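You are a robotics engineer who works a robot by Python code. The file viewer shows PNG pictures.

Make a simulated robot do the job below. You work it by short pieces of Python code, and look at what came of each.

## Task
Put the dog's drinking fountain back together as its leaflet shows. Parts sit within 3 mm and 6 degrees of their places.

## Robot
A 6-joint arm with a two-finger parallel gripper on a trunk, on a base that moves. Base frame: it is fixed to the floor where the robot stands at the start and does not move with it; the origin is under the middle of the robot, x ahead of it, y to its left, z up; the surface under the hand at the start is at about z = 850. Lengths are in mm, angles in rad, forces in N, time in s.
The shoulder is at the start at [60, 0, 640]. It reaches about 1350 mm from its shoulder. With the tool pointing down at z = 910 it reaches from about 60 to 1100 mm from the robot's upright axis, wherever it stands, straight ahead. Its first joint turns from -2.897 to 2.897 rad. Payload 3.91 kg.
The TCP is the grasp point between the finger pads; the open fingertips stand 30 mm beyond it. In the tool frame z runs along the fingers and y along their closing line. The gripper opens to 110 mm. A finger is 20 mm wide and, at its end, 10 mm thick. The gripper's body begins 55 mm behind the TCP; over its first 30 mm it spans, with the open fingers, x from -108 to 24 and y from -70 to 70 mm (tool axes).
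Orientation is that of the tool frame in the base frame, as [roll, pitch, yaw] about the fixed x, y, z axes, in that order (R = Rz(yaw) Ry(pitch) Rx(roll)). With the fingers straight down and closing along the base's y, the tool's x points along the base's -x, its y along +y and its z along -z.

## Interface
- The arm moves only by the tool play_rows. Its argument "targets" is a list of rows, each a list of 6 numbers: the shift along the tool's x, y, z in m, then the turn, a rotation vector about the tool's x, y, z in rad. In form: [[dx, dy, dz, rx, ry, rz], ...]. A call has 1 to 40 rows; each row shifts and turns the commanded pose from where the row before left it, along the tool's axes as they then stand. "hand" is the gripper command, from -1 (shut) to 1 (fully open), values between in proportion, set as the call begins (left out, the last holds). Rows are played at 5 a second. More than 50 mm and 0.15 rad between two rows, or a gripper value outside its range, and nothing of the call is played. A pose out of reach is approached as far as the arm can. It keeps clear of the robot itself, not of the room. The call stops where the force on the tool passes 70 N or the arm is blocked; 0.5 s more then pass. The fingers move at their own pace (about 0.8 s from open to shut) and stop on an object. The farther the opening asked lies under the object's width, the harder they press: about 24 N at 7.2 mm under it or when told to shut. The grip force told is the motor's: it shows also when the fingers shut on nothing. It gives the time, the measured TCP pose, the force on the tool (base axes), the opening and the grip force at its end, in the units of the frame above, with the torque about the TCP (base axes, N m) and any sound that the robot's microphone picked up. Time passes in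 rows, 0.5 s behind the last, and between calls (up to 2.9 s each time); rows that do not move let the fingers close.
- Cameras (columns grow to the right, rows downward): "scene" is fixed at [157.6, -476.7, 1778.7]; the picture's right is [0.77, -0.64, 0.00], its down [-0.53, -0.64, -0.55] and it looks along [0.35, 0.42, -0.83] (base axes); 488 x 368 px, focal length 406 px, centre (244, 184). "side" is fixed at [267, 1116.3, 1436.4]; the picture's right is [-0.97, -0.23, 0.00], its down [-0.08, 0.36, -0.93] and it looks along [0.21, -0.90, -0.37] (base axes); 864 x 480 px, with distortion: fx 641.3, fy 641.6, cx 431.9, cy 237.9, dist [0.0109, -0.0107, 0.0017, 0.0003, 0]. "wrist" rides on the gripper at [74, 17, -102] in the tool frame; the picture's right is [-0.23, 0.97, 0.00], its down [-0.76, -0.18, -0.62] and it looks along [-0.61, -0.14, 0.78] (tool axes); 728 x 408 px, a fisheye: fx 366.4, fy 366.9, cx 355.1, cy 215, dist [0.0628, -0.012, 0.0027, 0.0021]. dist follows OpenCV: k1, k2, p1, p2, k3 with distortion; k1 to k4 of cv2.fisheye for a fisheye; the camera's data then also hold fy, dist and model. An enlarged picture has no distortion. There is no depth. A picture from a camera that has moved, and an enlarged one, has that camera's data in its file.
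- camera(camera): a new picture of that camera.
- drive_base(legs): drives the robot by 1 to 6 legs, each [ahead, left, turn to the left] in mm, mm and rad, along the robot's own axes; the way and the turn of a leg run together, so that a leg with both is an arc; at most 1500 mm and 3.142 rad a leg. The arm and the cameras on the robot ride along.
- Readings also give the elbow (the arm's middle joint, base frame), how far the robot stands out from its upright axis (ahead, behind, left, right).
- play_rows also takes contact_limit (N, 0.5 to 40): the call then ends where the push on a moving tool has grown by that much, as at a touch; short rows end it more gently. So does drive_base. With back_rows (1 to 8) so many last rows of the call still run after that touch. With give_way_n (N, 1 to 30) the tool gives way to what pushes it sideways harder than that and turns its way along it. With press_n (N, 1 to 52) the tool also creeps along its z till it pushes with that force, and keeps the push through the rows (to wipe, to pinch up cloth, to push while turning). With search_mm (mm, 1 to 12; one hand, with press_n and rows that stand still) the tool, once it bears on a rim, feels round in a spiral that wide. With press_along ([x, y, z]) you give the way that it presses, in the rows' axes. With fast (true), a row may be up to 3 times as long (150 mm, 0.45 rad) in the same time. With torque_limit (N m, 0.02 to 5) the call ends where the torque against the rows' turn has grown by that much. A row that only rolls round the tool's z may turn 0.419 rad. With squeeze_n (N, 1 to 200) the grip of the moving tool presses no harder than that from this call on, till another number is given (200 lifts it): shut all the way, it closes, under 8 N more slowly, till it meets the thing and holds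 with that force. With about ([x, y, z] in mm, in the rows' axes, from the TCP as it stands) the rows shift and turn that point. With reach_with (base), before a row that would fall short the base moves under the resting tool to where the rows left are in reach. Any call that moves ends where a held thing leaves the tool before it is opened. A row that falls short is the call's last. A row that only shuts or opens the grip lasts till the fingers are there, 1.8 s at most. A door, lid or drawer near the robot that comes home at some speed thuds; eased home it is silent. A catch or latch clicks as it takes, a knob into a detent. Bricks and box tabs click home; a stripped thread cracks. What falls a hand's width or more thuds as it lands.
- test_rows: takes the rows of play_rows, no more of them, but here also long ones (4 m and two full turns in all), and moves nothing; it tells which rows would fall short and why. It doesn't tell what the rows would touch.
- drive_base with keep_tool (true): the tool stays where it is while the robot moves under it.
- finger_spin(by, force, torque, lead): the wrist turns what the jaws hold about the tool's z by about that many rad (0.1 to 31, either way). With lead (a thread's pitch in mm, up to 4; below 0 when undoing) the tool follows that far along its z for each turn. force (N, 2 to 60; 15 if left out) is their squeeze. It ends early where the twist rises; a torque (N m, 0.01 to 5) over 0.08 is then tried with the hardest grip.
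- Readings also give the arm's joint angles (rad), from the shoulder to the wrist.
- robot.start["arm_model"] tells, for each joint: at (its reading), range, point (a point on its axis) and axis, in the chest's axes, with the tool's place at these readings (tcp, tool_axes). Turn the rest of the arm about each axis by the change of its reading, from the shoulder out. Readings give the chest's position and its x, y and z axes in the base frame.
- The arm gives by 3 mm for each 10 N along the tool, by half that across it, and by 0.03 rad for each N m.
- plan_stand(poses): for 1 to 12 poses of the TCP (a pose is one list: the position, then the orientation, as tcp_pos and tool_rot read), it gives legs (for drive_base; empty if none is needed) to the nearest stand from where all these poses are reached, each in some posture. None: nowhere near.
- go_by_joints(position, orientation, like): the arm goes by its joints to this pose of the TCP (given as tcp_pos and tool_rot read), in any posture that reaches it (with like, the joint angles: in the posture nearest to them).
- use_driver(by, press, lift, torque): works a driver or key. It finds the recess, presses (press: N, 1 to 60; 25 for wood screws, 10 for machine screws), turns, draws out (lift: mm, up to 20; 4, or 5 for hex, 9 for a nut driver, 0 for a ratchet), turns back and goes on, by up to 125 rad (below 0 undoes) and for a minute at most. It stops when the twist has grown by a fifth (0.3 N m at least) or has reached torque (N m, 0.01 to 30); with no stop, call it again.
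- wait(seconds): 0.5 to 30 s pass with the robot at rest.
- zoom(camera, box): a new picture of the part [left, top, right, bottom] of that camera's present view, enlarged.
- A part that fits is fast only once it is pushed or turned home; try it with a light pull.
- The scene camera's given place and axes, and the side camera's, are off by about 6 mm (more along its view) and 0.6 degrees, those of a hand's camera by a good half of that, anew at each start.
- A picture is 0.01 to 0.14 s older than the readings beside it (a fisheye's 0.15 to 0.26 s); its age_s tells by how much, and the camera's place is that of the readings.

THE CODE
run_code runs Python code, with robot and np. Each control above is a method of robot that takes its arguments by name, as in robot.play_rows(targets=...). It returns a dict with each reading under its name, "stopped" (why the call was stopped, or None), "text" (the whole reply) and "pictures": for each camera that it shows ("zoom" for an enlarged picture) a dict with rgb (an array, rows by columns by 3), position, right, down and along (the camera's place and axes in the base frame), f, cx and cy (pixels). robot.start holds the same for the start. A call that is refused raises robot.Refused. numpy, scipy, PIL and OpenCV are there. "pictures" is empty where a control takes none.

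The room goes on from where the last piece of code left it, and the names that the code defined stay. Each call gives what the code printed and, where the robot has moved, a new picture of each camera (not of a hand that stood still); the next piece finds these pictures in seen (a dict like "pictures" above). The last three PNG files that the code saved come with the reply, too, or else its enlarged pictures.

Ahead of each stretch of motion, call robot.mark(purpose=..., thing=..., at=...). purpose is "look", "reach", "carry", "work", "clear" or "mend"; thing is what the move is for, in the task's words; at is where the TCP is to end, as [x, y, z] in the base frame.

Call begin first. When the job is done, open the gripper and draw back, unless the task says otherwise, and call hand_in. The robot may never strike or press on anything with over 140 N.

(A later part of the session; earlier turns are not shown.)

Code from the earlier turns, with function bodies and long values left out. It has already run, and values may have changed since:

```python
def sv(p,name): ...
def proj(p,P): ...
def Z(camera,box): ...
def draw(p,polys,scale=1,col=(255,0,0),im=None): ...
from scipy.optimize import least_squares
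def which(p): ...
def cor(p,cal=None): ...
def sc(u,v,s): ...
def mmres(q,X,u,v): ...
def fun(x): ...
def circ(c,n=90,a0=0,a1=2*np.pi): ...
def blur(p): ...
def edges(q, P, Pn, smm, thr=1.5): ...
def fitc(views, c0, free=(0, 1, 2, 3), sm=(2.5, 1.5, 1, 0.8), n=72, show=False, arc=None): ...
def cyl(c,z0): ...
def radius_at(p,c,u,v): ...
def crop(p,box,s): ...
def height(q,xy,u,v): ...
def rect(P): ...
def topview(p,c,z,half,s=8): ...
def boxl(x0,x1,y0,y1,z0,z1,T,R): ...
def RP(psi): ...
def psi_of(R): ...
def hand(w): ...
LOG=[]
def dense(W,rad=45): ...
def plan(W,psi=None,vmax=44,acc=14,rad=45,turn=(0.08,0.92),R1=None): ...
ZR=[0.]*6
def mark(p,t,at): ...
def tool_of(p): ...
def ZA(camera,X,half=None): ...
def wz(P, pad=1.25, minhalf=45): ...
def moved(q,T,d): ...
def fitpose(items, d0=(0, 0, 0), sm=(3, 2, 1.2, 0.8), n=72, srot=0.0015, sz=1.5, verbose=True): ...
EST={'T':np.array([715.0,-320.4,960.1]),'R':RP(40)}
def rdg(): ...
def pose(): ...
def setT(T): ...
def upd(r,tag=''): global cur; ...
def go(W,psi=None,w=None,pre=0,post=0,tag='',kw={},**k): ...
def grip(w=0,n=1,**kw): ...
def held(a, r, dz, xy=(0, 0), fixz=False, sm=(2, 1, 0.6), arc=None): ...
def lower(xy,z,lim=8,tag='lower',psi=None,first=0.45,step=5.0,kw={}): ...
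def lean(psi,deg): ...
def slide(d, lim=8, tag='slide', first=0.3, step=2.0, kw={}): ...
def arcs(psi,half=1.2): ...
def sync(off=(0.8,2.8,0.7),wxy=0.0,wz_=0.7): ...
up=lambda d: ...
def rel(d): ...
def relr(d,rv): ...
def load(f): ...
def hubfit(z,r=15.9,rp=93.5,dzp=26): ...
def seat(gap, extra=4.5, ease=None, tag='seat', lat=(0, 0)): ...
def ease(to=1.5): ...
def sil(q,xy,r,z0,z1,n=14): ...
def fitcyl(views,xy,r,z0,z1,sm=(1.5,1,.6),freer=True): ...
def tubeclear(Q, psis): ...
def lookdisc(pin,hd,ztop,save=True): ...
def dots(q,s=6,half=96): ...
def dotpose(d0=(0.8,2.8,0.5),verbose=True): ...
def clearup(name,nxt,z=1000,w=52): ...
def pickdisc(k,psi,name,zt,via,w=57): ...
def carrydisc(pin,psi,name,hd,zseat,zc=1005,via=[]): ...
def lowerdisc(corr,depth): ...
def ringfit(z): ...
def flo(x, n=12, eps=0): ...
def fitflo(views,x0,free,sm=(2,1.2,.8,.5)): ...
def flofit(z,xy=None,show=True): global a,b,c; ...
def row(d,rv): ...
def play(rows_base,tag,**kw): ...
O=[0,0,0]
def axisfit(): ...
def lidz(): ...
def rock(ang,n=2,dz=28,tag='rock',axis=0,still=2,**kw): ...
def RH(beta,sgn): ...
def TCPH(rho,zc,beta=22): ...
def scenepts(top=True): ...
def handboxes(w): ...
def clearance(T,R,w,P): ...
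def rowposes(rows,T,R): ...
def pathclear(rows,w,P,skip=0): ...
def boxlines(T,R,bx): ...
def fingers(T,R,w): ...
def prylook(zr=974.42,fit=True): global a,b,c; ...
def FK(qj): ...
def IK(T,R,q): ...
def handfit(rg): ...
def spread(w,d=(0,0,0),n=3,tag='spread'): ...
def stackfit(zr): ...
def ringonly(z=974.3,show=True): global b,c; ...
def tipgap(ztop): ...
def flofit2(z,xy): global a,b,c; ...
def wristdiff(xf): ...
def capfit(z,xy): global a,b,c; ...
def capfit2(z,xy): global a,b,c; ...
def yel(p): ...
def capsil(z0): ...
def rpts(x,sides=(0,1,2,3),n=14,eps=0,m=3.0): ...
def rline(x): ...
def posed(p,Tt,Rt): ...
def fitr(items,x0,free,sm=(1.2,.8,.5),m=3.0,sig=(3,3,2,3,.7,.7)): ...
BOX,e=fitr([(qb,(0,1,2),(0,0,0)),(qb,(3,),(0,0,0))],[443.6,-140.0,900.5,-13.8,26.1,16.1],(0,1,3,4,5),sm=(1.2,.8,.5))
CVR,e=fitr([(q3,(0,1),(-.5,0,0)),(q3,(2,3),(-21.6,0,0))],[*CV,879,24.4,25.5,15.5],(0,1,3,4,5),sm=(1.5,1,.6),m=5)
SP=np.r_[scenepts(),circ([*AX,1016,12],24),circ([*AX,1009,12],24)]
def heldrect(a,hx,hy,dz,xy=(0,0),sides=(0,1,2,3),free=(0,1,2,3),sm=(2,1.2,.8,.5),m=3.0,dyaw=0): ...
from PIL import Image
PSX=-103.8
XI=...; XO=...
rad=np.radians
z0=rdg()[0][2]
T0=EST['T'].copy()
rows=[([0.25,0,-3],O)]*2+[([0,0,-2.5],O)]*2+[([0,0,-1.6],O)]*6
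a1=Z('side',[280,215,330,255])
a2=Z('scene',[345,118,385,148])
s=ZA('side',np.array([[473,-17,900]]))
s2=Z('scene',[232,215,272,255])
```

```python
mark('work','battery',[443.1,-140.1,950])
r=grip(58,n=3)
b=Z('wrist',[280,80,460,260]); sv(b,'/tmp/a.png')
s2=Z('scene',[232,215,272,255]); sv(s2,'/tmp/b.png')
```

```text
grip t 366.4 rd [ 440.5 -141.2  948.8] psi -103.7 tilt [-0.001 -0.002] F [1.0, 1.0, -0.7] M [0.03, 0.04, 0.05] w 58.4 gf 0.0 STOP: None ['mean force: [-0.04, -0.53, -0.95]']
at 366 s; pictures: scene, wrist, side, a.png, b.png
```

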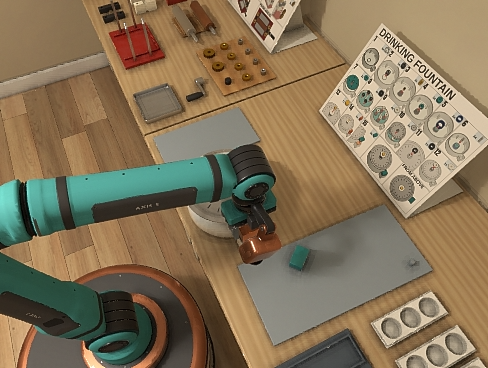

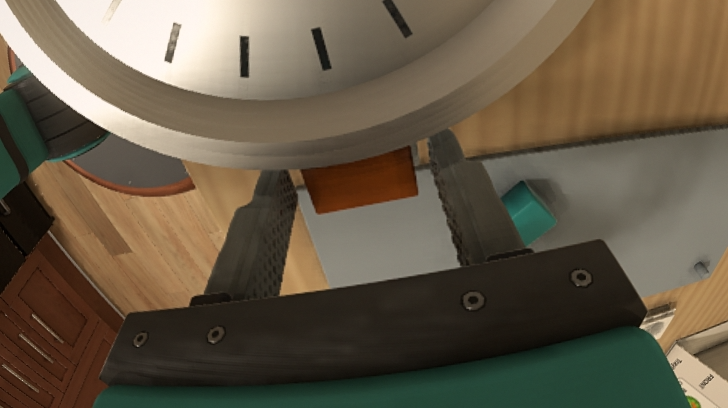

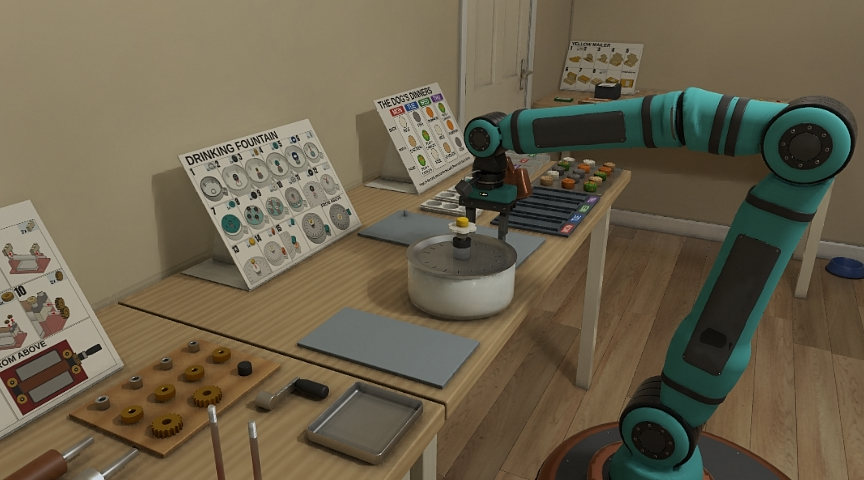

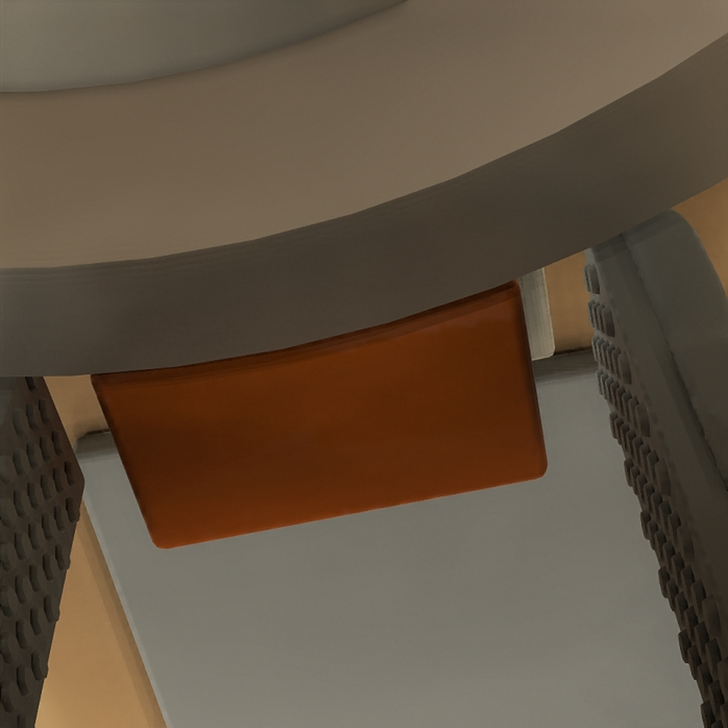

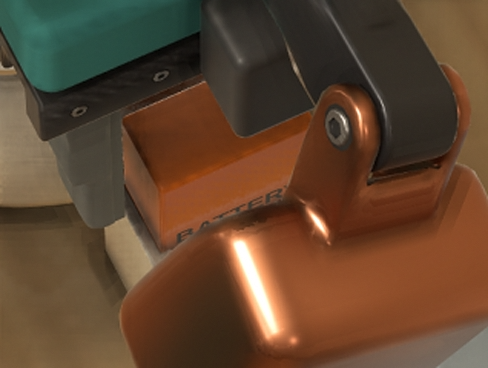

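```python
x,o=heldrect(b,21.75,11.8,19.8,xy=(-1.3,0.3),sides=(0,2,3),free=(0,1,2,3))
T,R=tool_of(b); print(T,x)
c2,e2=fitc([(Z('wrist',[150,40,470,200]),rad(-150),rad(-60))],[473.2,-17.2,944.2,108.3],free=(0,1,2)); print(c2,e2)
sh=c2[:3]-np.array([473.07,-17.27,944.24])
XOb=XO+[*sh,0,0,0]; XIb=XI+[*sh,0,0,0]
print('box',XOb.round(2),XIb.round(2),'bat-box',(R.T@(x[:3]-(XOb[:3]+XIb[:3])/2)).round(2))
Image.fromarray(draw(cor(b),[rline(x),rline(XOb),rline(XIb)])).save('/tmp/a.png')
s=ZA('scene',np.array([[443,-140,890]]))
for z in (900.5,858,854,850): print(z,proj(cor(s),rline(BOX*[1,1,0,1,1,1]+[0,0,z,0,0,0]))[:4].round(0).tolist())
xs=np.array([443.1,-140.1,930.2,-13.7,22,12])
im=draw(cor(s2),[rline(xs),rline(xs+[0,0,-30,0,0,0])],scale=2)
im=draw(cor(s2),[rline(BOX),rline(BOX*[1,1,0,1,1,1]+[0,0,854,0,0,0])],scale=2,col=(0,255,0),im=im)
Image.fromarray(im).save('/tmp/b.png')
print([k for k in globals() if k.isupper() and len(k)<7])
```

```text
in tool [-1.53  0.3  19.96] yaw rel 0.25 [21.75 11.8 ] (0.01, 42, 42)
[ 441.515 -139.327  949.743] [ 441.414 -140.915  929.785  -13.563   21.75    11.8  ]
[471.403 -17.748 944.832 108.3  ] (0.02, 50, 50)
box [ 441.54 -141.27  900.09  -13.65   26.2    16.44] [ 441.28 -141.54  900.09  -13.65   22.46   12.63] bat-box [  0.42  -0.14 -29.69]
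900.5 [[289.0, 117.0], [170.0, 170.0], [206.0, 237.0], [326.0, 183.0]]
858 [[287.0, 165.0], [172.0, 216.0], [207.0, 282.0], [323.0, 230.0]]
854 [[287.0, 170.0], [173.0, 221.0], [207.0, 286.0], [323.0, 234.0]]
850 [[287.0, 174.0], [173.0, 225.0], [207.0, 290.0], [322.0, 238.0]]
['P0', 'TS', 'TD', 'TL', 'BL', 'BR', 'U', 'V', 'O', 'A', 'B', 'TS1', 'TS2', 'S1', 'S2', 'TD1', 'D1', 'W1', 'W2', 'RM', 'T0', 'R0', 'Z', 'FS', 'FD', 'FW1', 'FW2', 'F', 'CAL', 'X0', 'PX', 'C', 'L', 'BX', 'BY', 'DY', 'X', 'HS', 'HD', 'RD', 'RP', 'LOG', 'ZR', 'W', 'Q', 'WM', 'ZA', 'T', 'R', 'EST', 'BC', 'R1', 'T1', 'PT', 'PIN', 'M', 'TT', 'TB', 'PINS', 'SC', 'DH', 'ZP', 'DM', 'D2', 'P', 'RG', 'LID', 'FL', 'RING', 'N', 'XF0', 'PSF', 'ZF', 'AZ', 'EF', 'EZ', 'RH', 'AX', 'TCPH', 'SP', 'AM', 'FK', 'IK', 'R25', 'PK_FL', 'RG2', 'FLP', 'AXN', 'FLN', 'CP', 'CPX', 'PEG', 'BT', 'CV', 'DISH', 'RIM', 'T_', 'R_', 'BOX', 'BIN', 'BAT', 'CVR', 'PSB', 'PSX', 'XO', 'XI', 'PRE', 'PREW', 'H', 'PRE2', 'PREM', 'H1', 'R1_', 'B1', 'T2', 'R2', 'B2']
at 366 s; pictures: a.png, b.png
```

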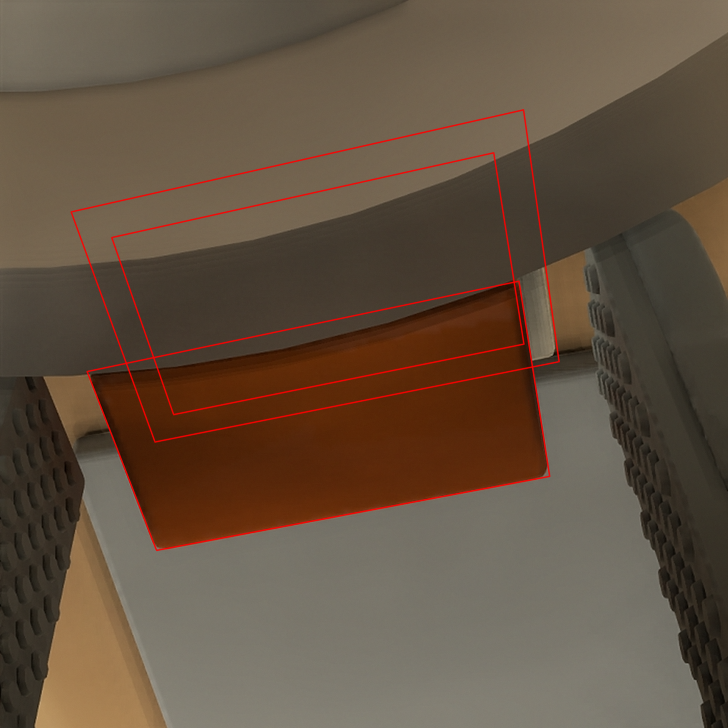

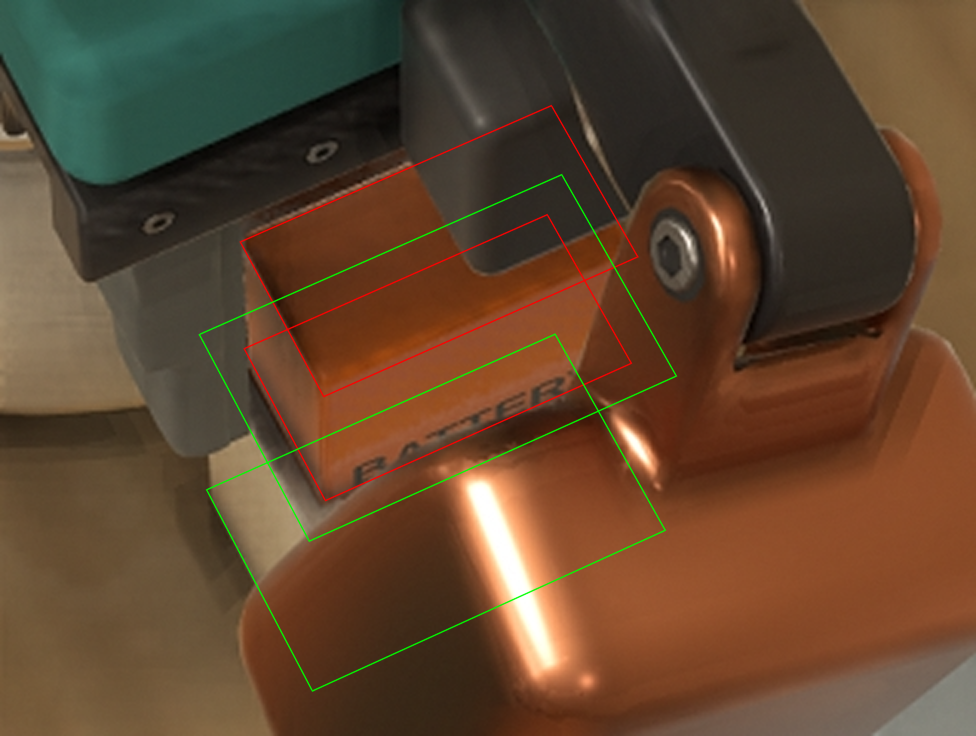

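```python
setT([442.9,-139.0,949.7])
Rr=pose()[1]; lat=Rr@np.array([-1.5,0.3,0])
mark('work','battery',[*(EST['T']+lat)[:2],945.5])
r=play([([lat[0]/2,lat[1]/2,5],O),([lat[0]/2,lat[1]/2,8],O),([0,0,3],O)],'up')
r=play([([0,0,0],O),([0,0,0],O),([0,0,0],O),([0,0,-2.5],O)],'shut',hand=hand(0))
z0=rdg()[0][2]
r=upd(robot.play_rows(targets=[ZR]*8,press_n=22),'press bat')
EST['T']=EST['T']+[0,0,rdg()[0][2]-z0]; print(EST['T'])
```

```text
up t 367.8 rd [ 442.7 -143.   963.8] psi -103.7 tilt [-0.001 -0.002] F [0.1, -0.5, 0.2] M [0.0, -0.01, 0.03] w 58.4 gf 0.0 STOP: None []
shut t 369.4 rd [ 442.7 -142.7  962.1] psi -103.8 tilt [-0.002 -0.001] F [-1.0, 0.0, -0.6] M [0.04, 0.0, -0.03] w 0.2 gf 16.5 STOP: None []
press bat t 371.3 rd [ 442.6 -143.2  949.4] psi -103.8 tilt [ 0.    -0.001] F [-0.9, -2.2, 15.9] M [-0.03, 0.03, -0.03] w 0.2 gf 16.2 STOP: None ['mean force: [-0.26, -0.04, 8.83]', 'heard: snap']
[ 442.834 -140.528  950.5  ]
at 371 s; pictures: scene, wrist, side
```

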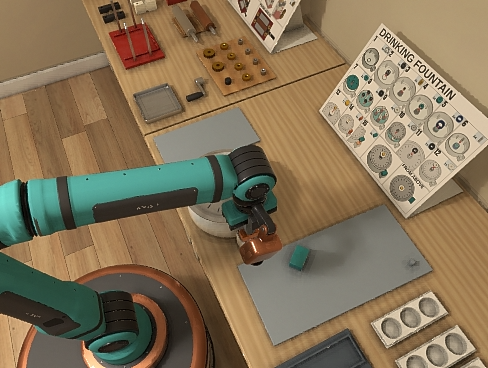

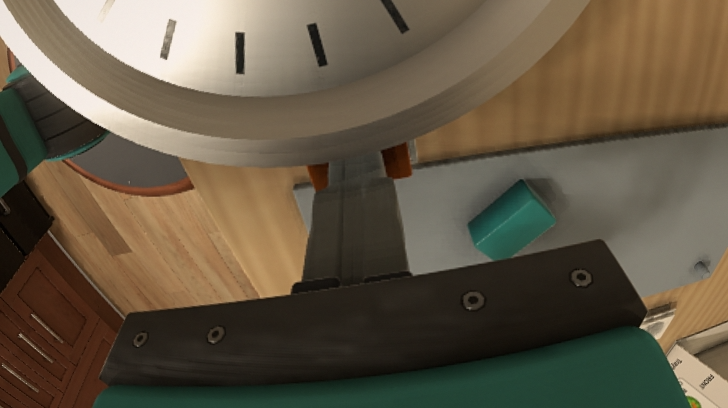

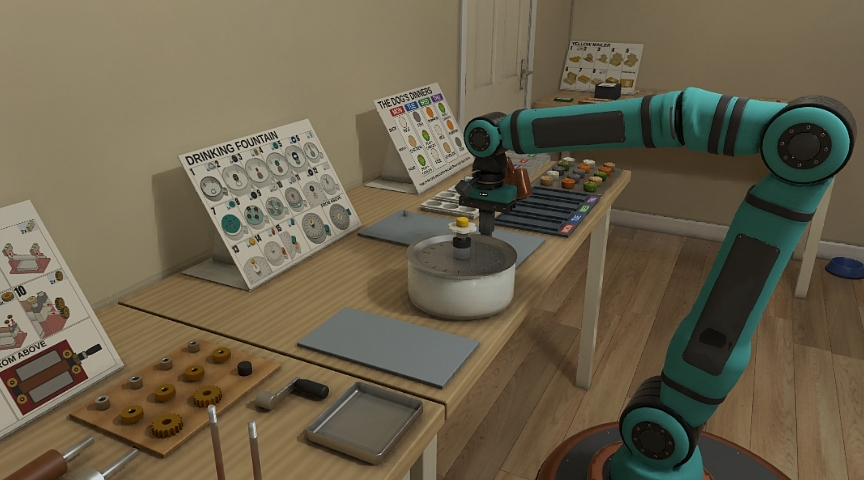

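```python
b=Z('wrist',[280,80,460,260])
x,o=heldrect(b,21.75,11.8,30.5,xy=(0,0),sides=((0,-1,0.2),(2,-0.2,1),(3,-1,-0.7),(3,0.75,1)),free=(0,1,2,3),m=1.5)
print(x,tool_of(b)[0])
Image.fromarray(draw(cor(b),[rline(x)])).save('/tmp/a.png')
cw=wz(np.r_[rline(CVR),rline(CVR-[0,0,22,0,0,0])],pad=1.3)
Image.fromarray(draw(cor(cw),[rline(CVR),rline(CVR-[0,0,21.6,0,0,0])])).save('/tmp/b.png')
s2=Z('scene',[232,215,272,255]); xs=np.array([443.1,-140.1,919.8,-13.7,22,12])
Image.fromarray(draw(cor(s2),[rline(xs),rline(xs+[0,0,-20,0,0,0])],scale=2)).save('/tmp/c.png')
```

```text
in tool [ 0.05 -0.46 32.58] yaw rel 0.11 [21.75 11.8 ] (0.04, 42, 42)
[ 442.453 -141.125  915.207  -13.647   21.75    11.8  ] [ 442.892 -141.186  947.787]
at 371 s; pictures: a.png, b.png, c.png
```

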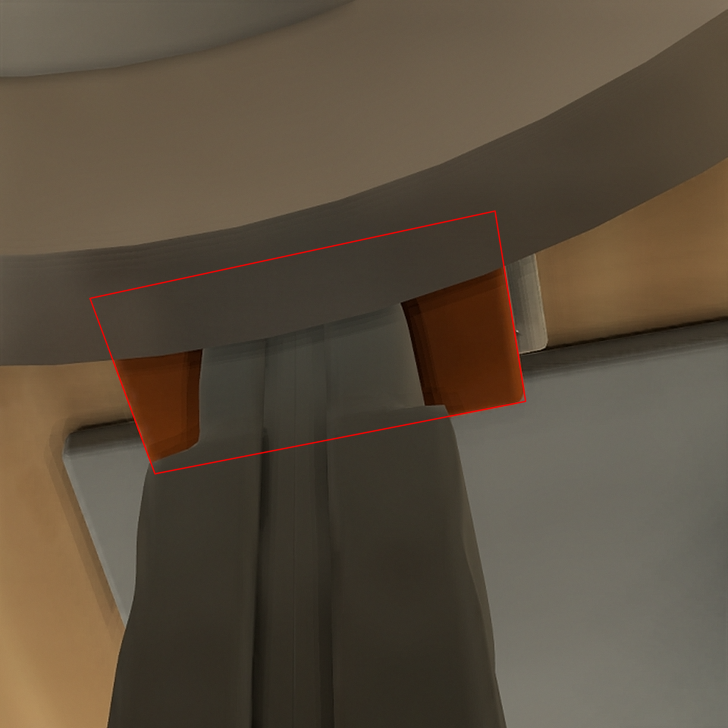

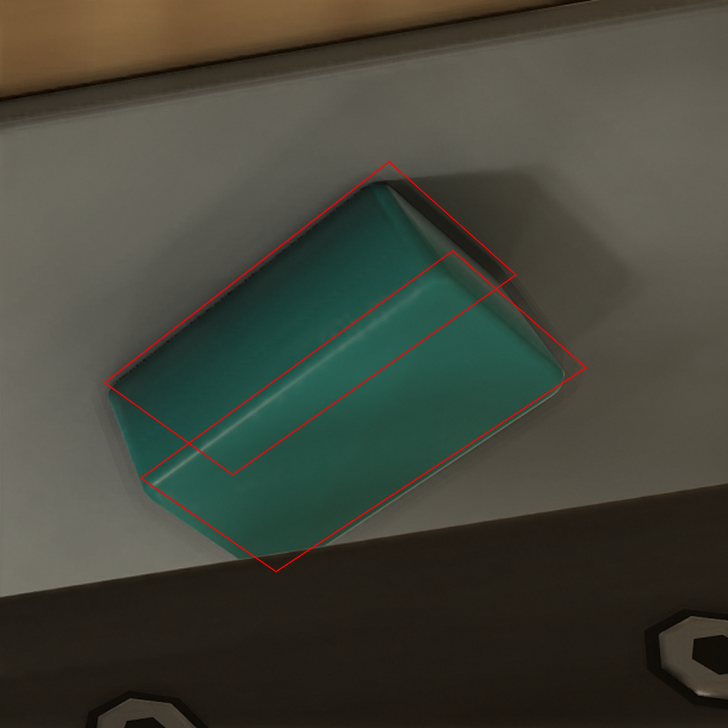

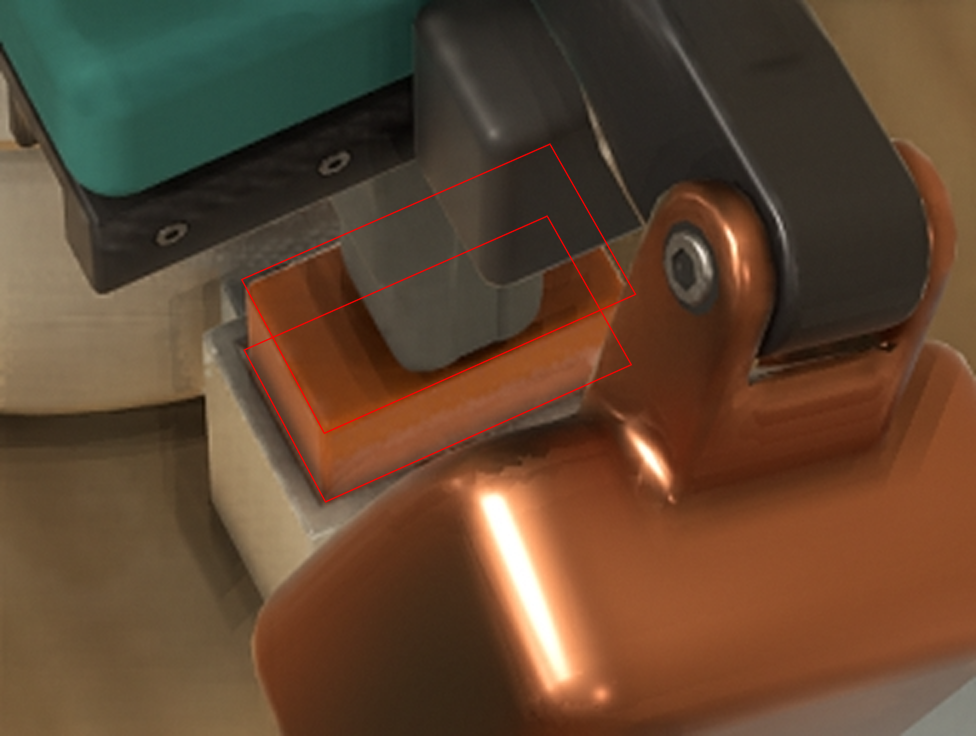

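```python
def sil(q,x,n=12,eps=0,only=None,rb=None):
    cx,cy,z,yaw,hx,hy,H,r=x; a_=np.radians(yaw); E=np.array([[np.cos(a_),np.sin(a_),0],[-np.sin(a_),np.cos(a_),0],[0,0,1.]])
    c_=np.array([cx,cy,z-H/2]); h=np.array([hx,hy,H/2]); cam=E@(q['position']-c_); out=[]; ids=[]
    for k in range(3):
        i,j=[m for m in range(3) if m!=k]
        for si in(1,-1):
            for sj in(1,-1):
                key=(k,si,sj)
                if only is None:
                    if (si*cam[i]>h[i])==(sj*cam[j]>h[j]): continue
                elif key not in only: continue
                rr=r if not(k!=2 and sj==-1 and rb is not None) else rb
                P=np.zeros((n,3)); P[:,k]=np.linspace(-h[k]+3.5,h[k]-3.5,n)+eps; P[:,i]=si*(h[i]-rr); P[:,j]=sj*(h[j]-rr)
                nn=np.cross(np.eye(3)[k],P-cam); nn/=np.linalg.norm(nn,axis=1,keepdims=True)
                nn*=np.sign(nn[:,i]*si+nn[:,j]*sj)[:,None]
                out.append((P+rr*nn)@E+c_); ids.append(key)
    return out,ids
def fitb(views,x0,free,sm=(2.5,1.5,.8,.5),sig=(4,4,2,3,1,1,2,1),rb=None,drop=()):
    x=np.array(x0,float); x0=x.copy(); free=list(free); sig=np.array(sig,float)[free]; V=[cor(v) for v in views]
    ids=[[k for k in sil(q,x)[1] if (n,k) not in drop] for n,q in enumerate(V)]
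    pts=lambda q,x,i,eps=0:np.concatenate(sil(q,x,eps=eps,only=i,rb=rb)[0])
    for s_ in sm:
        E=[edges(q,pts(q,x,i),pts(q,x,i,.1),s_) for q,i in zip(V,ids)]
        def parts(y):
            xx=x.copy(); xx[free]=y
            return np.concatenate([(((proj(q,pts(q,xx,i))-e)*nn).sum(1)/ppm)[ok] for q,i,(e,nn,ok,ppm) in zip(V,ids,E)])
        fs=max(.12,s_/6)
        def f(y):
            r=parts(y); r=np.sign(r)*fs*np.sqrt(np.log1p((r/fs)**2)); return np.r_[r/0.4,(y-x0[free])/sig]
        r=least_squares(f,x[free]); x[free]=r.x; rr=parts(r.x)
    return x,(round(float(np.median(np.abs(rr))),2),int((np.abs(rr)<.3).sum()),len(rr))
sc=Z('scene',[280,238,320,278])
xs,e=fitb([sc],[504,-251.6,879.4,24.7,26,16,22,2],(0,1,3,4,5,6),sm=(2,1.2,.8)); print('scene',xs.round(2),e)
xs2,e=fitb([sc],[504,-251.6,879.4,24.7,26,16,22,2],(0,1,3),sm=(2,1.2,.8)); print('scene',xs2.round(2),e)
xw,e=fitb([cw],[502.5,-253,878,24.7,26,16,22,2],(0,1,2,3,5,6,7)); print('wrist',xw.round(2),e,tool_of(cw)[0])
Image.fromarray(draw(cor(sc),sil(cor(sc),xs2)[0])).save('/tmp/a.png')
Image.fromarray(draw(cor(cw),sil(cor(cw),xw)[0])).save('/tmp/b.png')
BATW=b; BATRIM=Z('wrist',[150,40,470,200])
```

```text
scene [ 504.18 -251.81  879.4    24.88   26.05   15.67   22.77    2.  ] (0.05, 64, 72)
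scene [ 504.12 -251.93  879.4    25.86   26.     16.     22.      2.  ] (0.15, 52, 72)
wrist [ 503.03 -257.    877.22   25.02   26.     15.61   25.65    2.27] (0.05, 66, 69) [ 442.892 -141.186  947.787]
at 371 s; pictures: a.png, b.png
```

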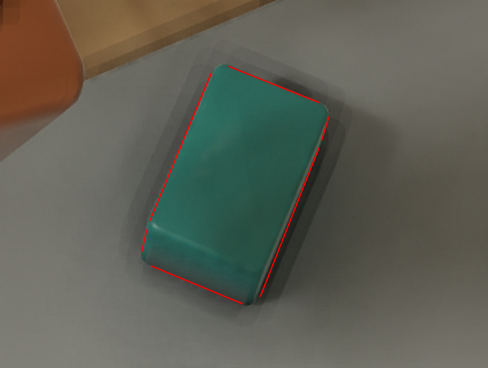

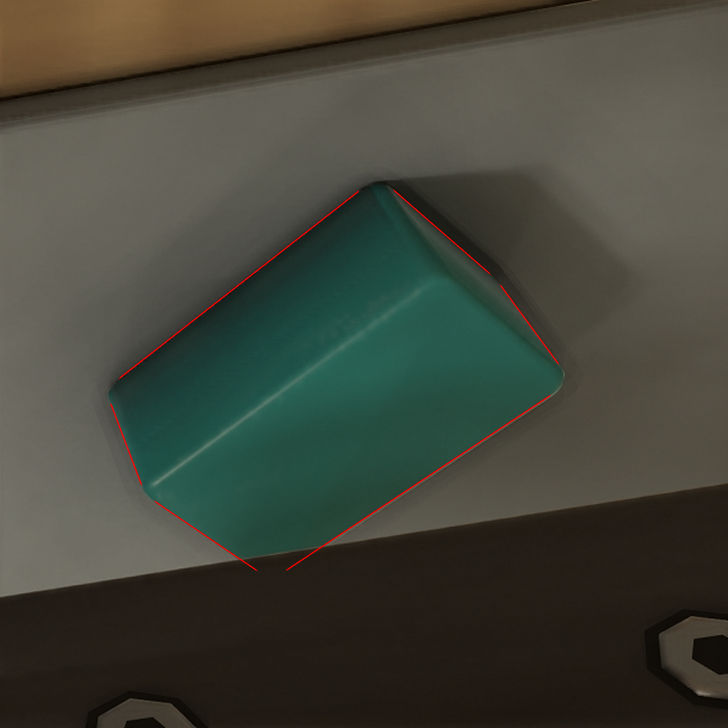

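```python
CVR=np.array([503.2,-252.7,882,25.0,25.7,15.5]); PSC=-65.0
# commanded pose lies about 7 mm under the real one while pressing
setT([443.2,-140.5,950.3-7])
W=[[443.2,-140.5,972],[462,-185,972],[503.2,-252.7,945],[503.2,-252.7,898.5]]
rows,Q=plan(W,PSC,rad=30,turn=(0.25,0.8)); print(len(rows),Q.round(0).tolist(),pathclear(rows,72,SP))
mark('reach','battery cover',W[-1])
r=upd(robot.play_rows(targets=rows[:2]),'off') if False else None
```

```text
12 [[443.0, -140.0, 943.0], [443.0, -140.0, 947.0], [443.0, -141.0, 955.0], [446.0, -146.0, 967.0], [453.0, -163.0, 972.0], [463.0, -185.0, 970.0], [476.0, -207.0, 963.0], [489.0, -229.0, 954.0], [499.0, -246.0, 941.0], [503.0, -252.0, 924.0], [503.0, -253.0, 910.0], [503.0, -253.0, 902.0], [503.0, -253.0, 898.0]] {'tipA': np.float64(14.6), 'tipB': np.float64(14.4), 'finA': np.float64(13.6), 'finB': np.float64(13.5), 'body': np.float64(53.9), 'housing': np.float64(92.4), 'cam': np.float64(18.7), 'wrist': np.float64(85.5)}
at 371 s; pictures: none, as the robot has not moved
```

```python
mark('clear','battery',[443.2,-140.5,965])
r=play([([0,0,6],O),([0,0,9],O),([0,0,7],O)],'off')
setT(rdg()[0]+[0.8,2.6,0.7]); print(EST['T'])
bt=Z('wrist',[280,80,460,260]); BT2=bt; BT2RIM=Z('wrist',[150,20,470,180])
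W=[[452,-168,974],[503.2,-252.7,945],[503.2,-252.7,898.5]]
mark('reach','battery cover',W[-1])
r=go(W,PSC,w=72,rad=30,turn=(0.2,0.8),post=1); sync()
b=Z('wrist',[265,75,475,285])
T,R=tool_of(b)
x,e=fitb([b],[*(T+R@[0,0,16.5]),psi_of(R)+90,25.7,15.5,24.5,2.2],(0,1,2,3,5,6,7)); print(x.round(2),e,'tool',(R.T@(x[:3]-T)).round(2),x[3]-psi_of(R)-90)
Image.fromarray(draw(cor(b),sil(cor(b),x)[0])).save('/tmp/a.png'); sv(bt,'/tmp/b.png')
s2=Z('scene',[232,215,272,255]); sv(s2,'/tmp/c.png')
```

```text
off t 372.4 rd [ 442.  -143.4  962.6] psi -103.8 tilt [-0.002 -0.001] F [0.7, -0.2, 0.6] M [-0.02, -0.01, -0.02] w 0.2 gf 16.3 STOP: None []
[ 442.8 -140.8  963.3]
 t 375.0 rd [ 502.9 -255.1  899.5] psi -64.9 tilt [-0.001  0.004] F [-0.3, 0.3, 0.5] M [-0.02, -0.01, -0.02] w 72.6 gf 0.0 STOP: None []
   est [ 503.2 -252.7  898.5] est-rd [ 0.3  2.4 -1. ]
   sync diff [0.08 1.18 2.08]
[ 501.65 -253.87  879.93   25.19   25.7    15.64   25.56    3.06] (0.03, 71, 72) tool [-0.2  -0.51 20.34] 0.03295284855217062
at 375 s; pictures: scene, wrist, side, a.png, b.png, c.png
```

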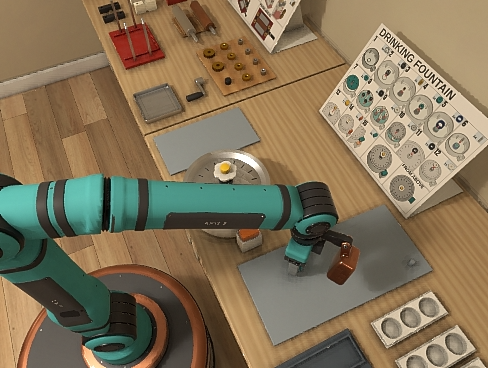

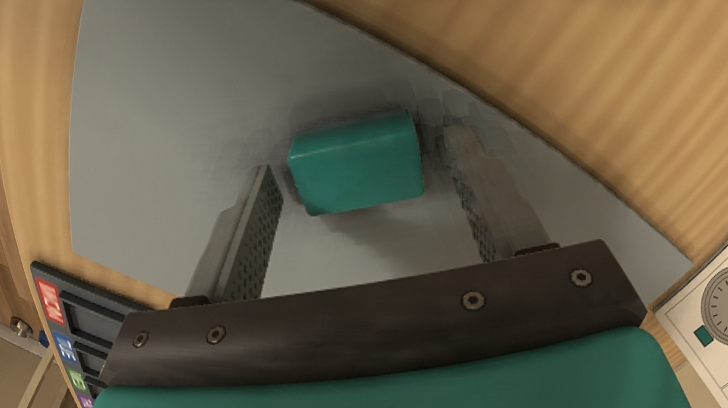

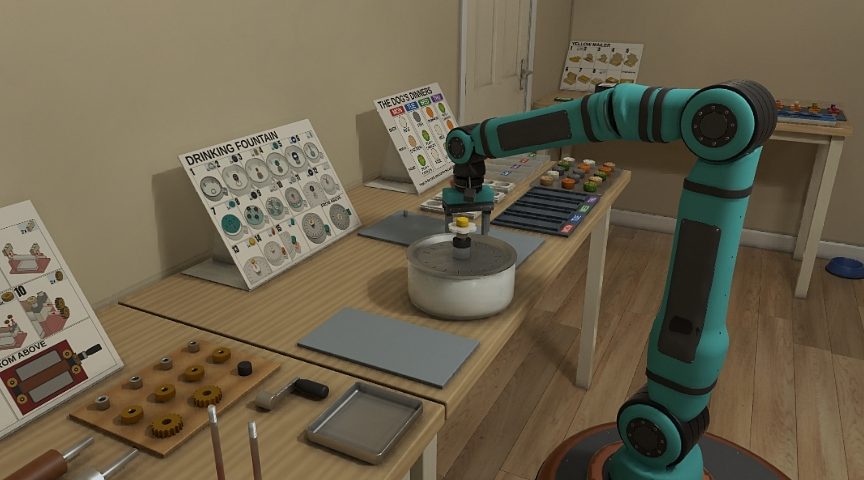

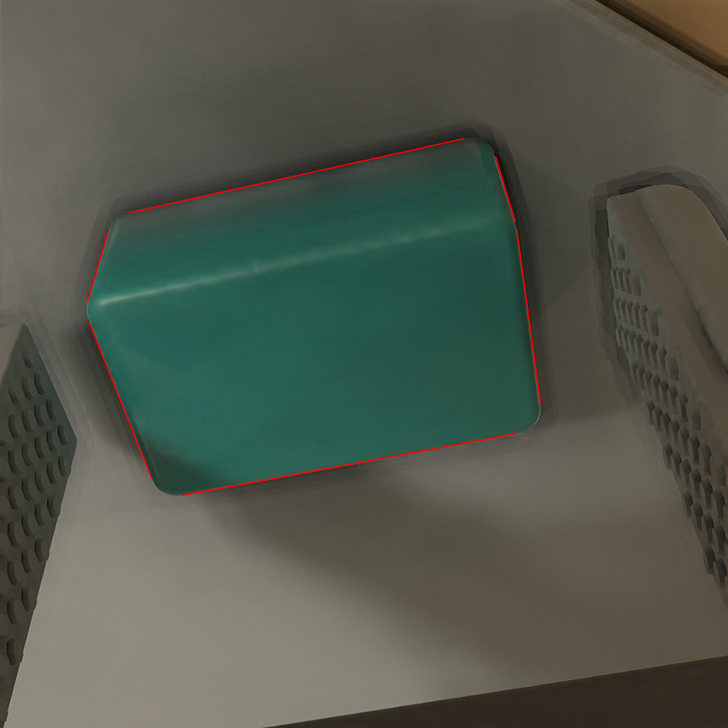

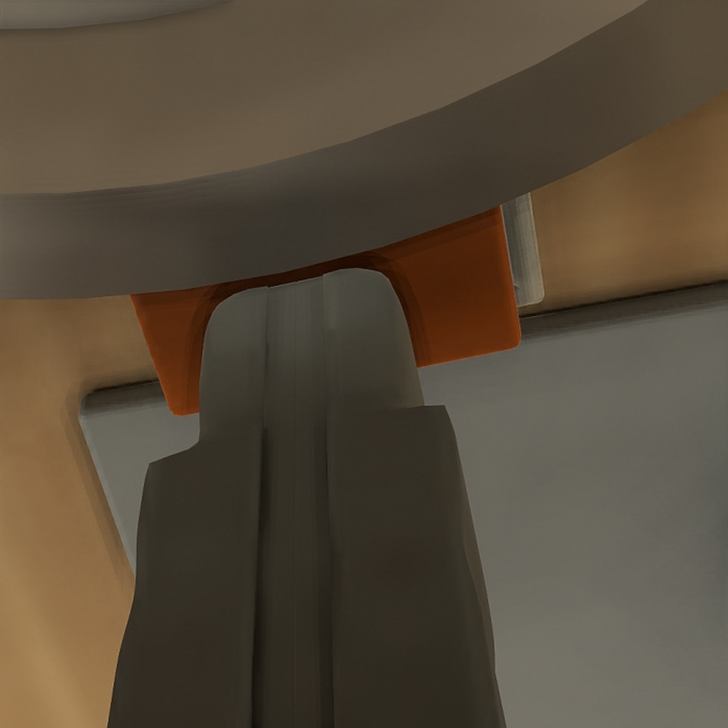

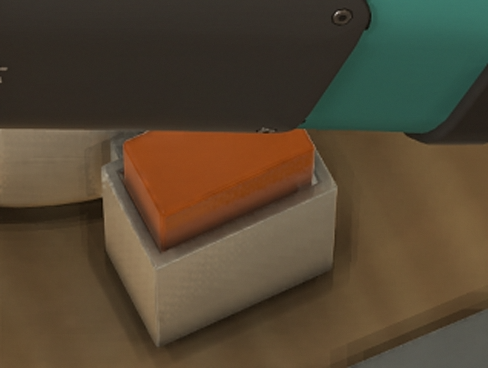

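```python
CB0=b
r=grip(0,n=2)
b=Z('wrist',[265,75,475,285]); T,R=tool_of(b); print(T)
for hx in (25.2,25.5,25.7):
    x,e=fitb([b],[*(T+R@[0.5,0,19]),psi_of(R)+90,hx,15.5,25,3],(0,1,2,3,5,6,7)); print(x.round(2),e,'tool',(R.T@(x[:3]-T)).round(2),x[3]-psi_of(R)-90)
Image.fromarray(draw(cor(b),sil(cor(b),x)[0])).save('/tmp/a.png')
CB1=b
```

```text
grip t 376.2 rd [ 503.2 -255.   899.5] psi -65.0 tilt [0.    0.001] F [-0.6, 0.5, -0.4] M [0.01, 0.05, -0.04] w 51.1 gf 23.8 STOP: None ['mean force: [0.21, 0.3, 0.17]']
[ 502.353 -253.538  900.246]
[ 502.35 -253.32  882.79   24.92   25.2    15.45   24.59    2.6 ] (0.05, 70, 72) tool [ 0.19  0.09 17.46] -0.23723815030659523
[ 502.52 -254.1   881.63   24.94   25.5    15.66   24.92    2.82] (0.05, 70, 72) tool [-0.59 -0.09 18.61] -0.22121520090570357
[ 502.63 -254.54  881.     25.02   25.7    15.78   25.12    2.99] (0.04, 71, 72) tool [-1.03 -0.18 19.25] -0.13818634480567482
at 376 s; pictures: scene, wrist, side, a.png
```

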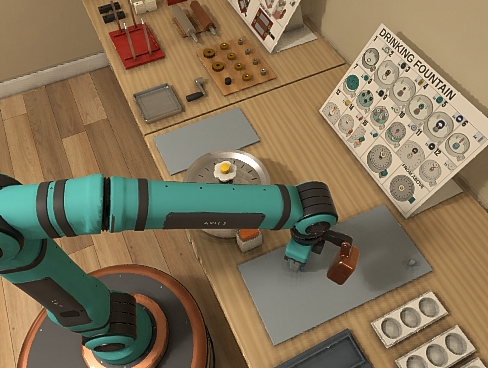

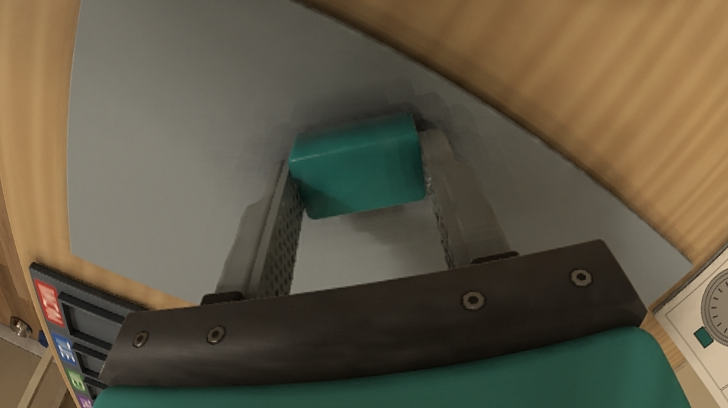

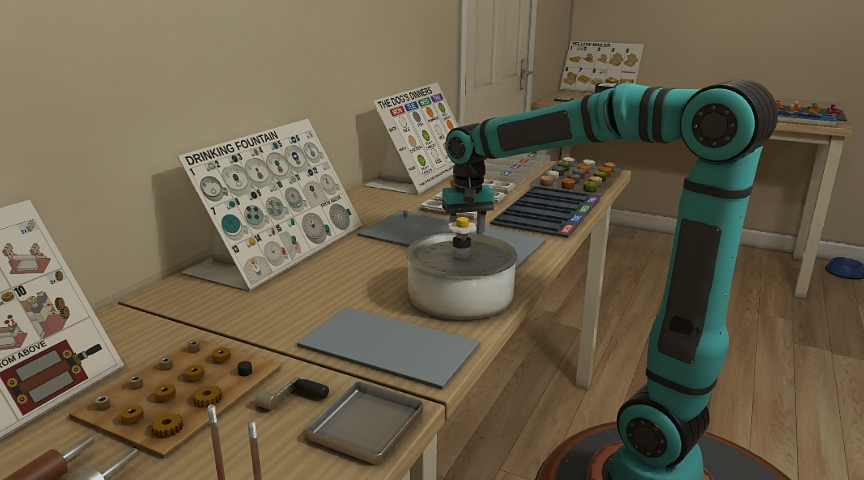

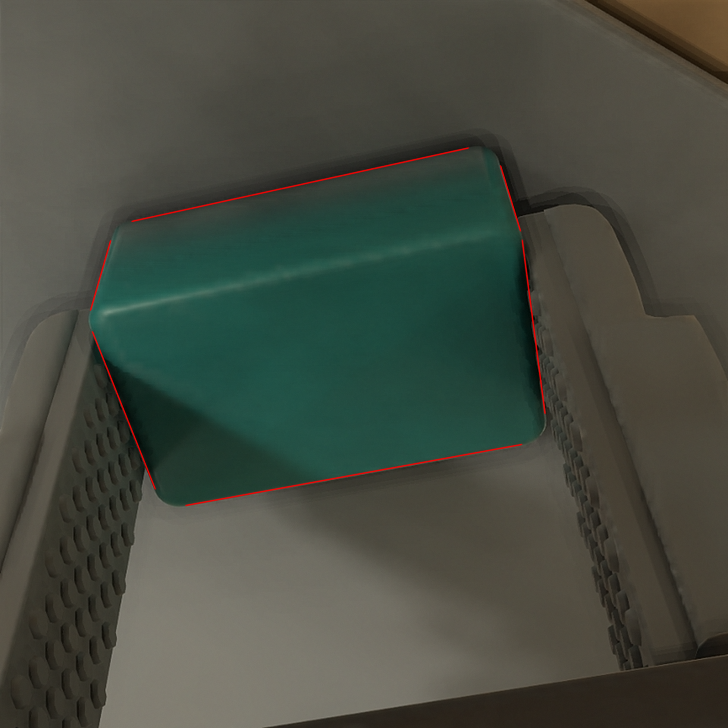

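```python
off=np.array([0.8,2.6,0.7]); setT(rdg()[0]+off)
T0=EST['T'].copy(); tg=np.array([441.6,-144.0,966.3])+off
u=np.array([np.cos(rad(-85)),np.sin(rad(-85)),0])
W=[[T0[0],T0[1],935],tg+u*45+[0,0,6],tg+u*10+[0,0,3],tg]
rows,Q=plan(W,PSX,rad=30,turn=(0.15,0.75),vmax=38,acc=11); print(len(rows),Q.round(0).tolist(),pathclear(rows,51,SP))
mark('carry','battery cover',[*tg[:2],944])
r=go(W,PSX,rad=30,turn=(0.15,0.75),vmax=38,acc=11,post=2)
HV=Z('wrist',[265,75,475,285]); HVR=Z('wrist',[150,20,470,180])
sv(HV,'/tmp/a.png'); s2=Z('scene',[232,215,272,255]); sv(s2,'/tmp/b.png')
```

```text
11 [[504.0, -252.0, 900.0], [504.0, -252.0, 904.0], [504.0, -252.0, 912.0], [502.0, -250.0, 926.0], [493.0, -240.0, 941.0], [479.0, -224.0, 952.0], [463.0, -205.0, 962.0], [450.0, -186.0, 970.0], [445.0, -167.0, 971.0], [443.0, -153.0, 970.0], [443.0, -145.0, 968.0], [442.0, -141.0, 967.0]] {'tipA': np.float64(12.8), 'tipB': np.float64(12.9), 'finA': np.float64(22.7), 'finB': np.float64(22.8), 'body': np.float64(74.4), 'housing': np.float64(103.0), 'cam': np.float64(35.1), 'wrist': np.float64(101.7)}
 t 378.9 rd [ 440.8 -143.5  964.4] psi -103.7 tilt [-0.006 -0.001] F [-0.1, 0.2, -0.6] M [0.03, -0.02, 0.01] w 51.1 gf 23.8 STOP: None ['mean force: [-0.2, 0.6, -0.39]']
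   est [ 442.4 -141.4  967. ] est-rd [1.6 2.1 2.6]
at 379 s; pictures: scene, wrist, side, a.png, b.png
```

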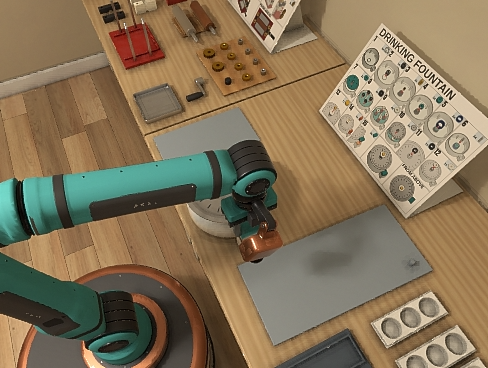

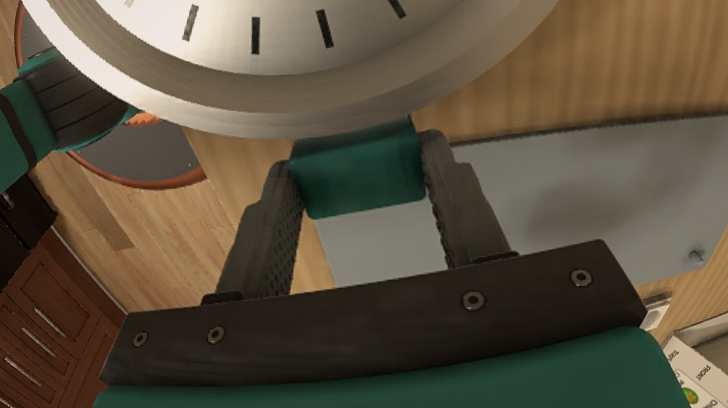

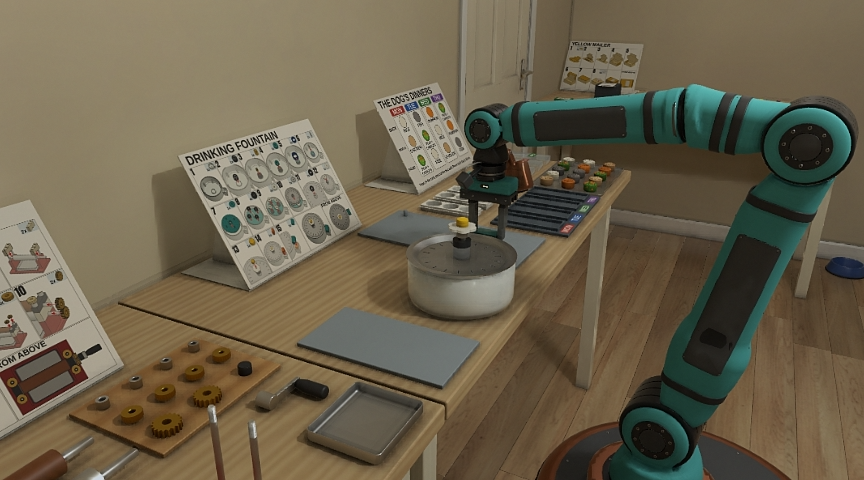

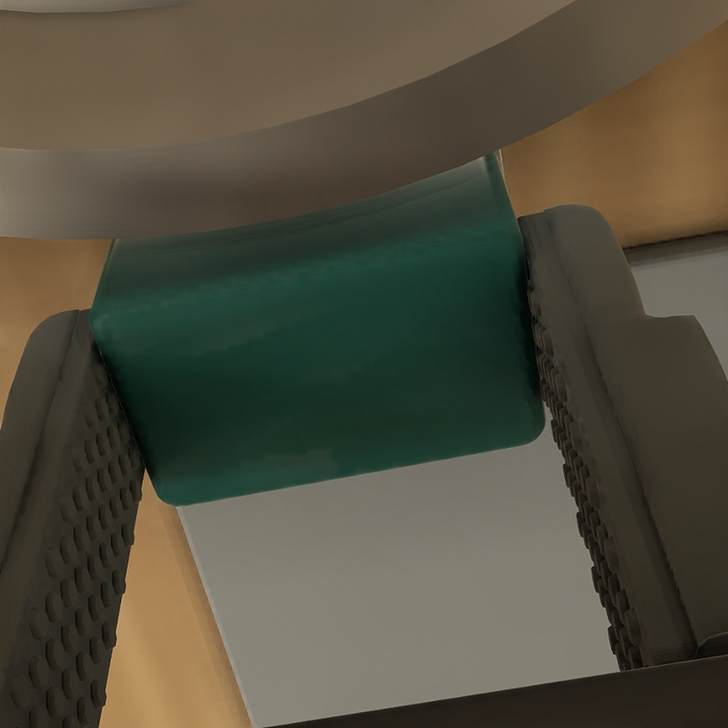

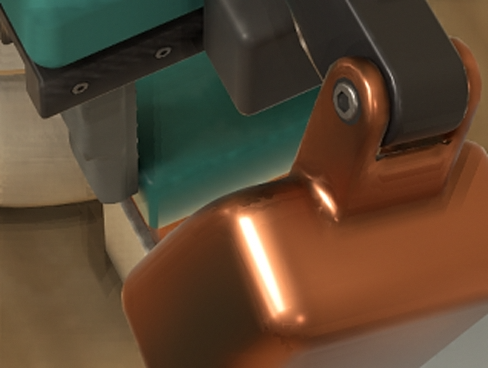

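```python
def rimfit(p): return fitc([(p,rad(-150),rad(-60))],[473.2,-17.2,944.2,108.3],free=(0,1,2),sm=(3,2,1,.8))
res=[]
for bp,rp,dz in ((BATW,BATRIM,32),(BT2,BT2RIM,45)):
    T,R=tool_of(bp)
    x,e=fitr([(cor(bp),((0,-1,0.0),(2,0,1),(3,-1,-0.75),(3,0.75,1)),(0,0,0))],[*(T+R@[0.3,0,dz]),-13.65,21.8,11.55],(0,1,2,3),sm=(2,1.2,.8,.5),m=2,sig=(4,4,3,3,1,1))
    c_,e2=rimfit(rp); res.append(x[:3]-c_[:3]); print(x.round(2),e,c_.round(2),e2,(x[:3]-c_[:3]).round(2),'tool',(R.T@(x[:3]-T)).round(2))
c_,e2=rimfit(HVR); T,R=tool_of(HV); print(c_,e2,T,psi_of(R))
for d in res: print('battery in tool',(R.T@(c_[:3]+d-T)).round(2))
dd=np.array([443.07,-140.93,899.5])-np.array([473.07,-17.27,944.24]); print('box in tool',(R.T@(c_[:3]+dd-T)).round(2))
x,e=fitb([HV],[*(T+R@[-1.1,-.2,19.4]),psi_of(R)+90,25.75,15.8,25.1,3],(0,1,3),sm=(1,.5),drop=[(0,(0,1,-1))]); print('cover',(R.T@(x[:3]-T)).round(2),x[3],e)
# scene: cover silhouette
xs=np.array([441.9,-141.9,965.1-17.8,-13.7,25.75,15.75,25,3])
im=draw(cor(s2),sil(cor(s2),xs,only=[(0,-1,-1),(1,-1,-1),(2,-1,1),(2,-1,-1),(0,1,1),(1,-1,1)])[0],scale=2)
im=draw(cor(s2),[rline(np.array([443.1,-140.1,919.8,-13.7,22,12]))],scale=2,col=(255,255,0),im=im)
Image.fromarray(im).save('/tmp/a.png')
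```

```text
[ 442.95 -140.47  915.27  -16.76   21.8    11.55] (0.11, 45, 52) [472.32 -17.94 943.15 108.3 ] (0.03, 45, 47) [ -29.36 -122.53  -27.88] tool [ 0.81 -0.13 32.52]
[ 442.79 -142.04  918.53  -13.4    21.8    11.55] (0.02, 47, 47) [473.03 -18.16 947.46 108.3 ] (0.02, 54, 54) [ -30.24 -123.88  -28.93] tool [-0.82  0.59 45.25]
[471.335 -16.56  944.433 108.3  ] (0.03, 54, 55) [ 440.368 -141.323  965.798] -103.69066165833415
battery in tool [ 2.59  1.43 49.23]
battery in tool [ 1.07  0.91 50.29]
box in tool [ 1.36  1.22 66.1 ]
cover [-1.28 -0.35 19.4 ] -13.578193757777987 (0.07, 56, 60)
at 379 s; pictures: a.png
```

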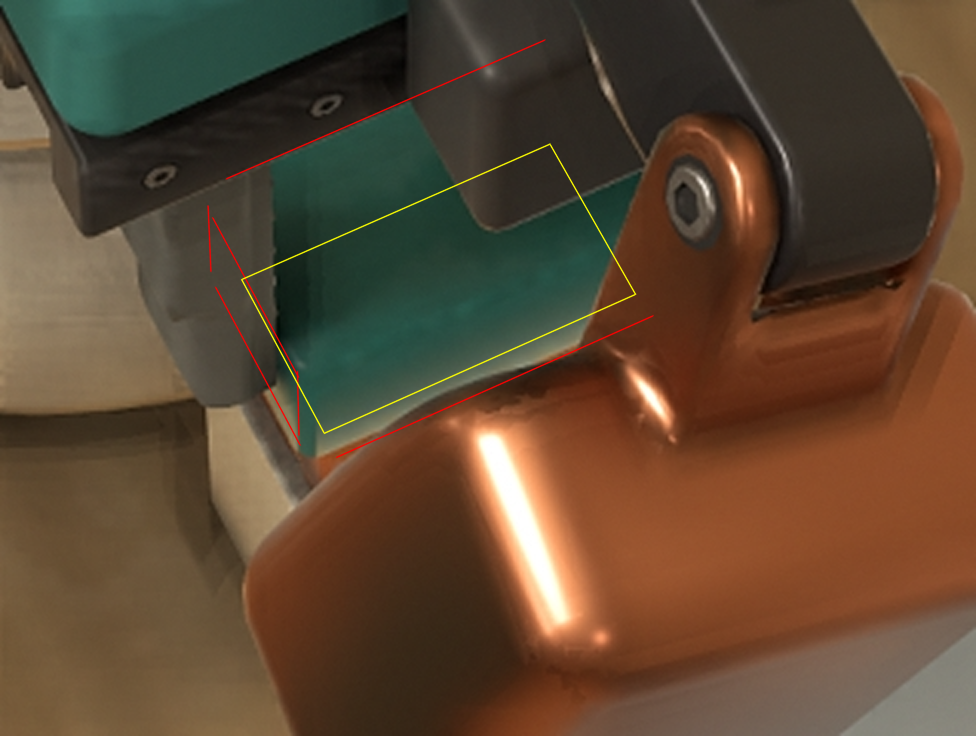

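```python
zz=Z('wrist',[395,105,440,150]); T,R=tool_of(zz)
B=c_[:3]+np.array([-30.06,-123.66,-44.7]); xb=np.array([*B,-13.65,26.2,16.44])
Image.fromarray(draw(cor(zz),[rline(xb),rline(xb+[-1.4,.35,0,0,0,0])])).save('/tmp/a.png')
# same overlay in the earlier views
for nm,bp,rp in (('b',BATW,BATRIM),):
    cc,_=rimfit(rp); B=cc[:3]+np.array([-30.06,-123.66,-44.7]); xb=np.array([*B,-13.65,26.2,16.44])
    q=crop(cor(bp),[440,210,620,390],4)
    Image.fromarray(draw(q,[rline(xb),rline(xb+[-1.4,.35,0,0,0,0])])).save('/tmp/b.png')
s3=Z('scene',[236,226,252,242]); 
xs=np.array([441.1,-142.2,924.2+25,-13.7,25.75,15.75,25,3])
im=draw(cor(s3),sil(cor(s3),xs,only=[(0,-1,-1),(1,-1,-1),(2,-1,-1)])[0],scale=2)
im=draw(cor(s3),[rline(np.array([443.1,-140.1,919.8,-13.7,22,12])),rline(np.array([443.1,-140.1,900,-13.7,22,12])),rline(BOX)],scale=2,col=(255,255,0),im=im)
Image.fromarray(im).save('/tmp/c.png')
```

```text
at 379 s; pictures: a.png, b.png, c.png
```

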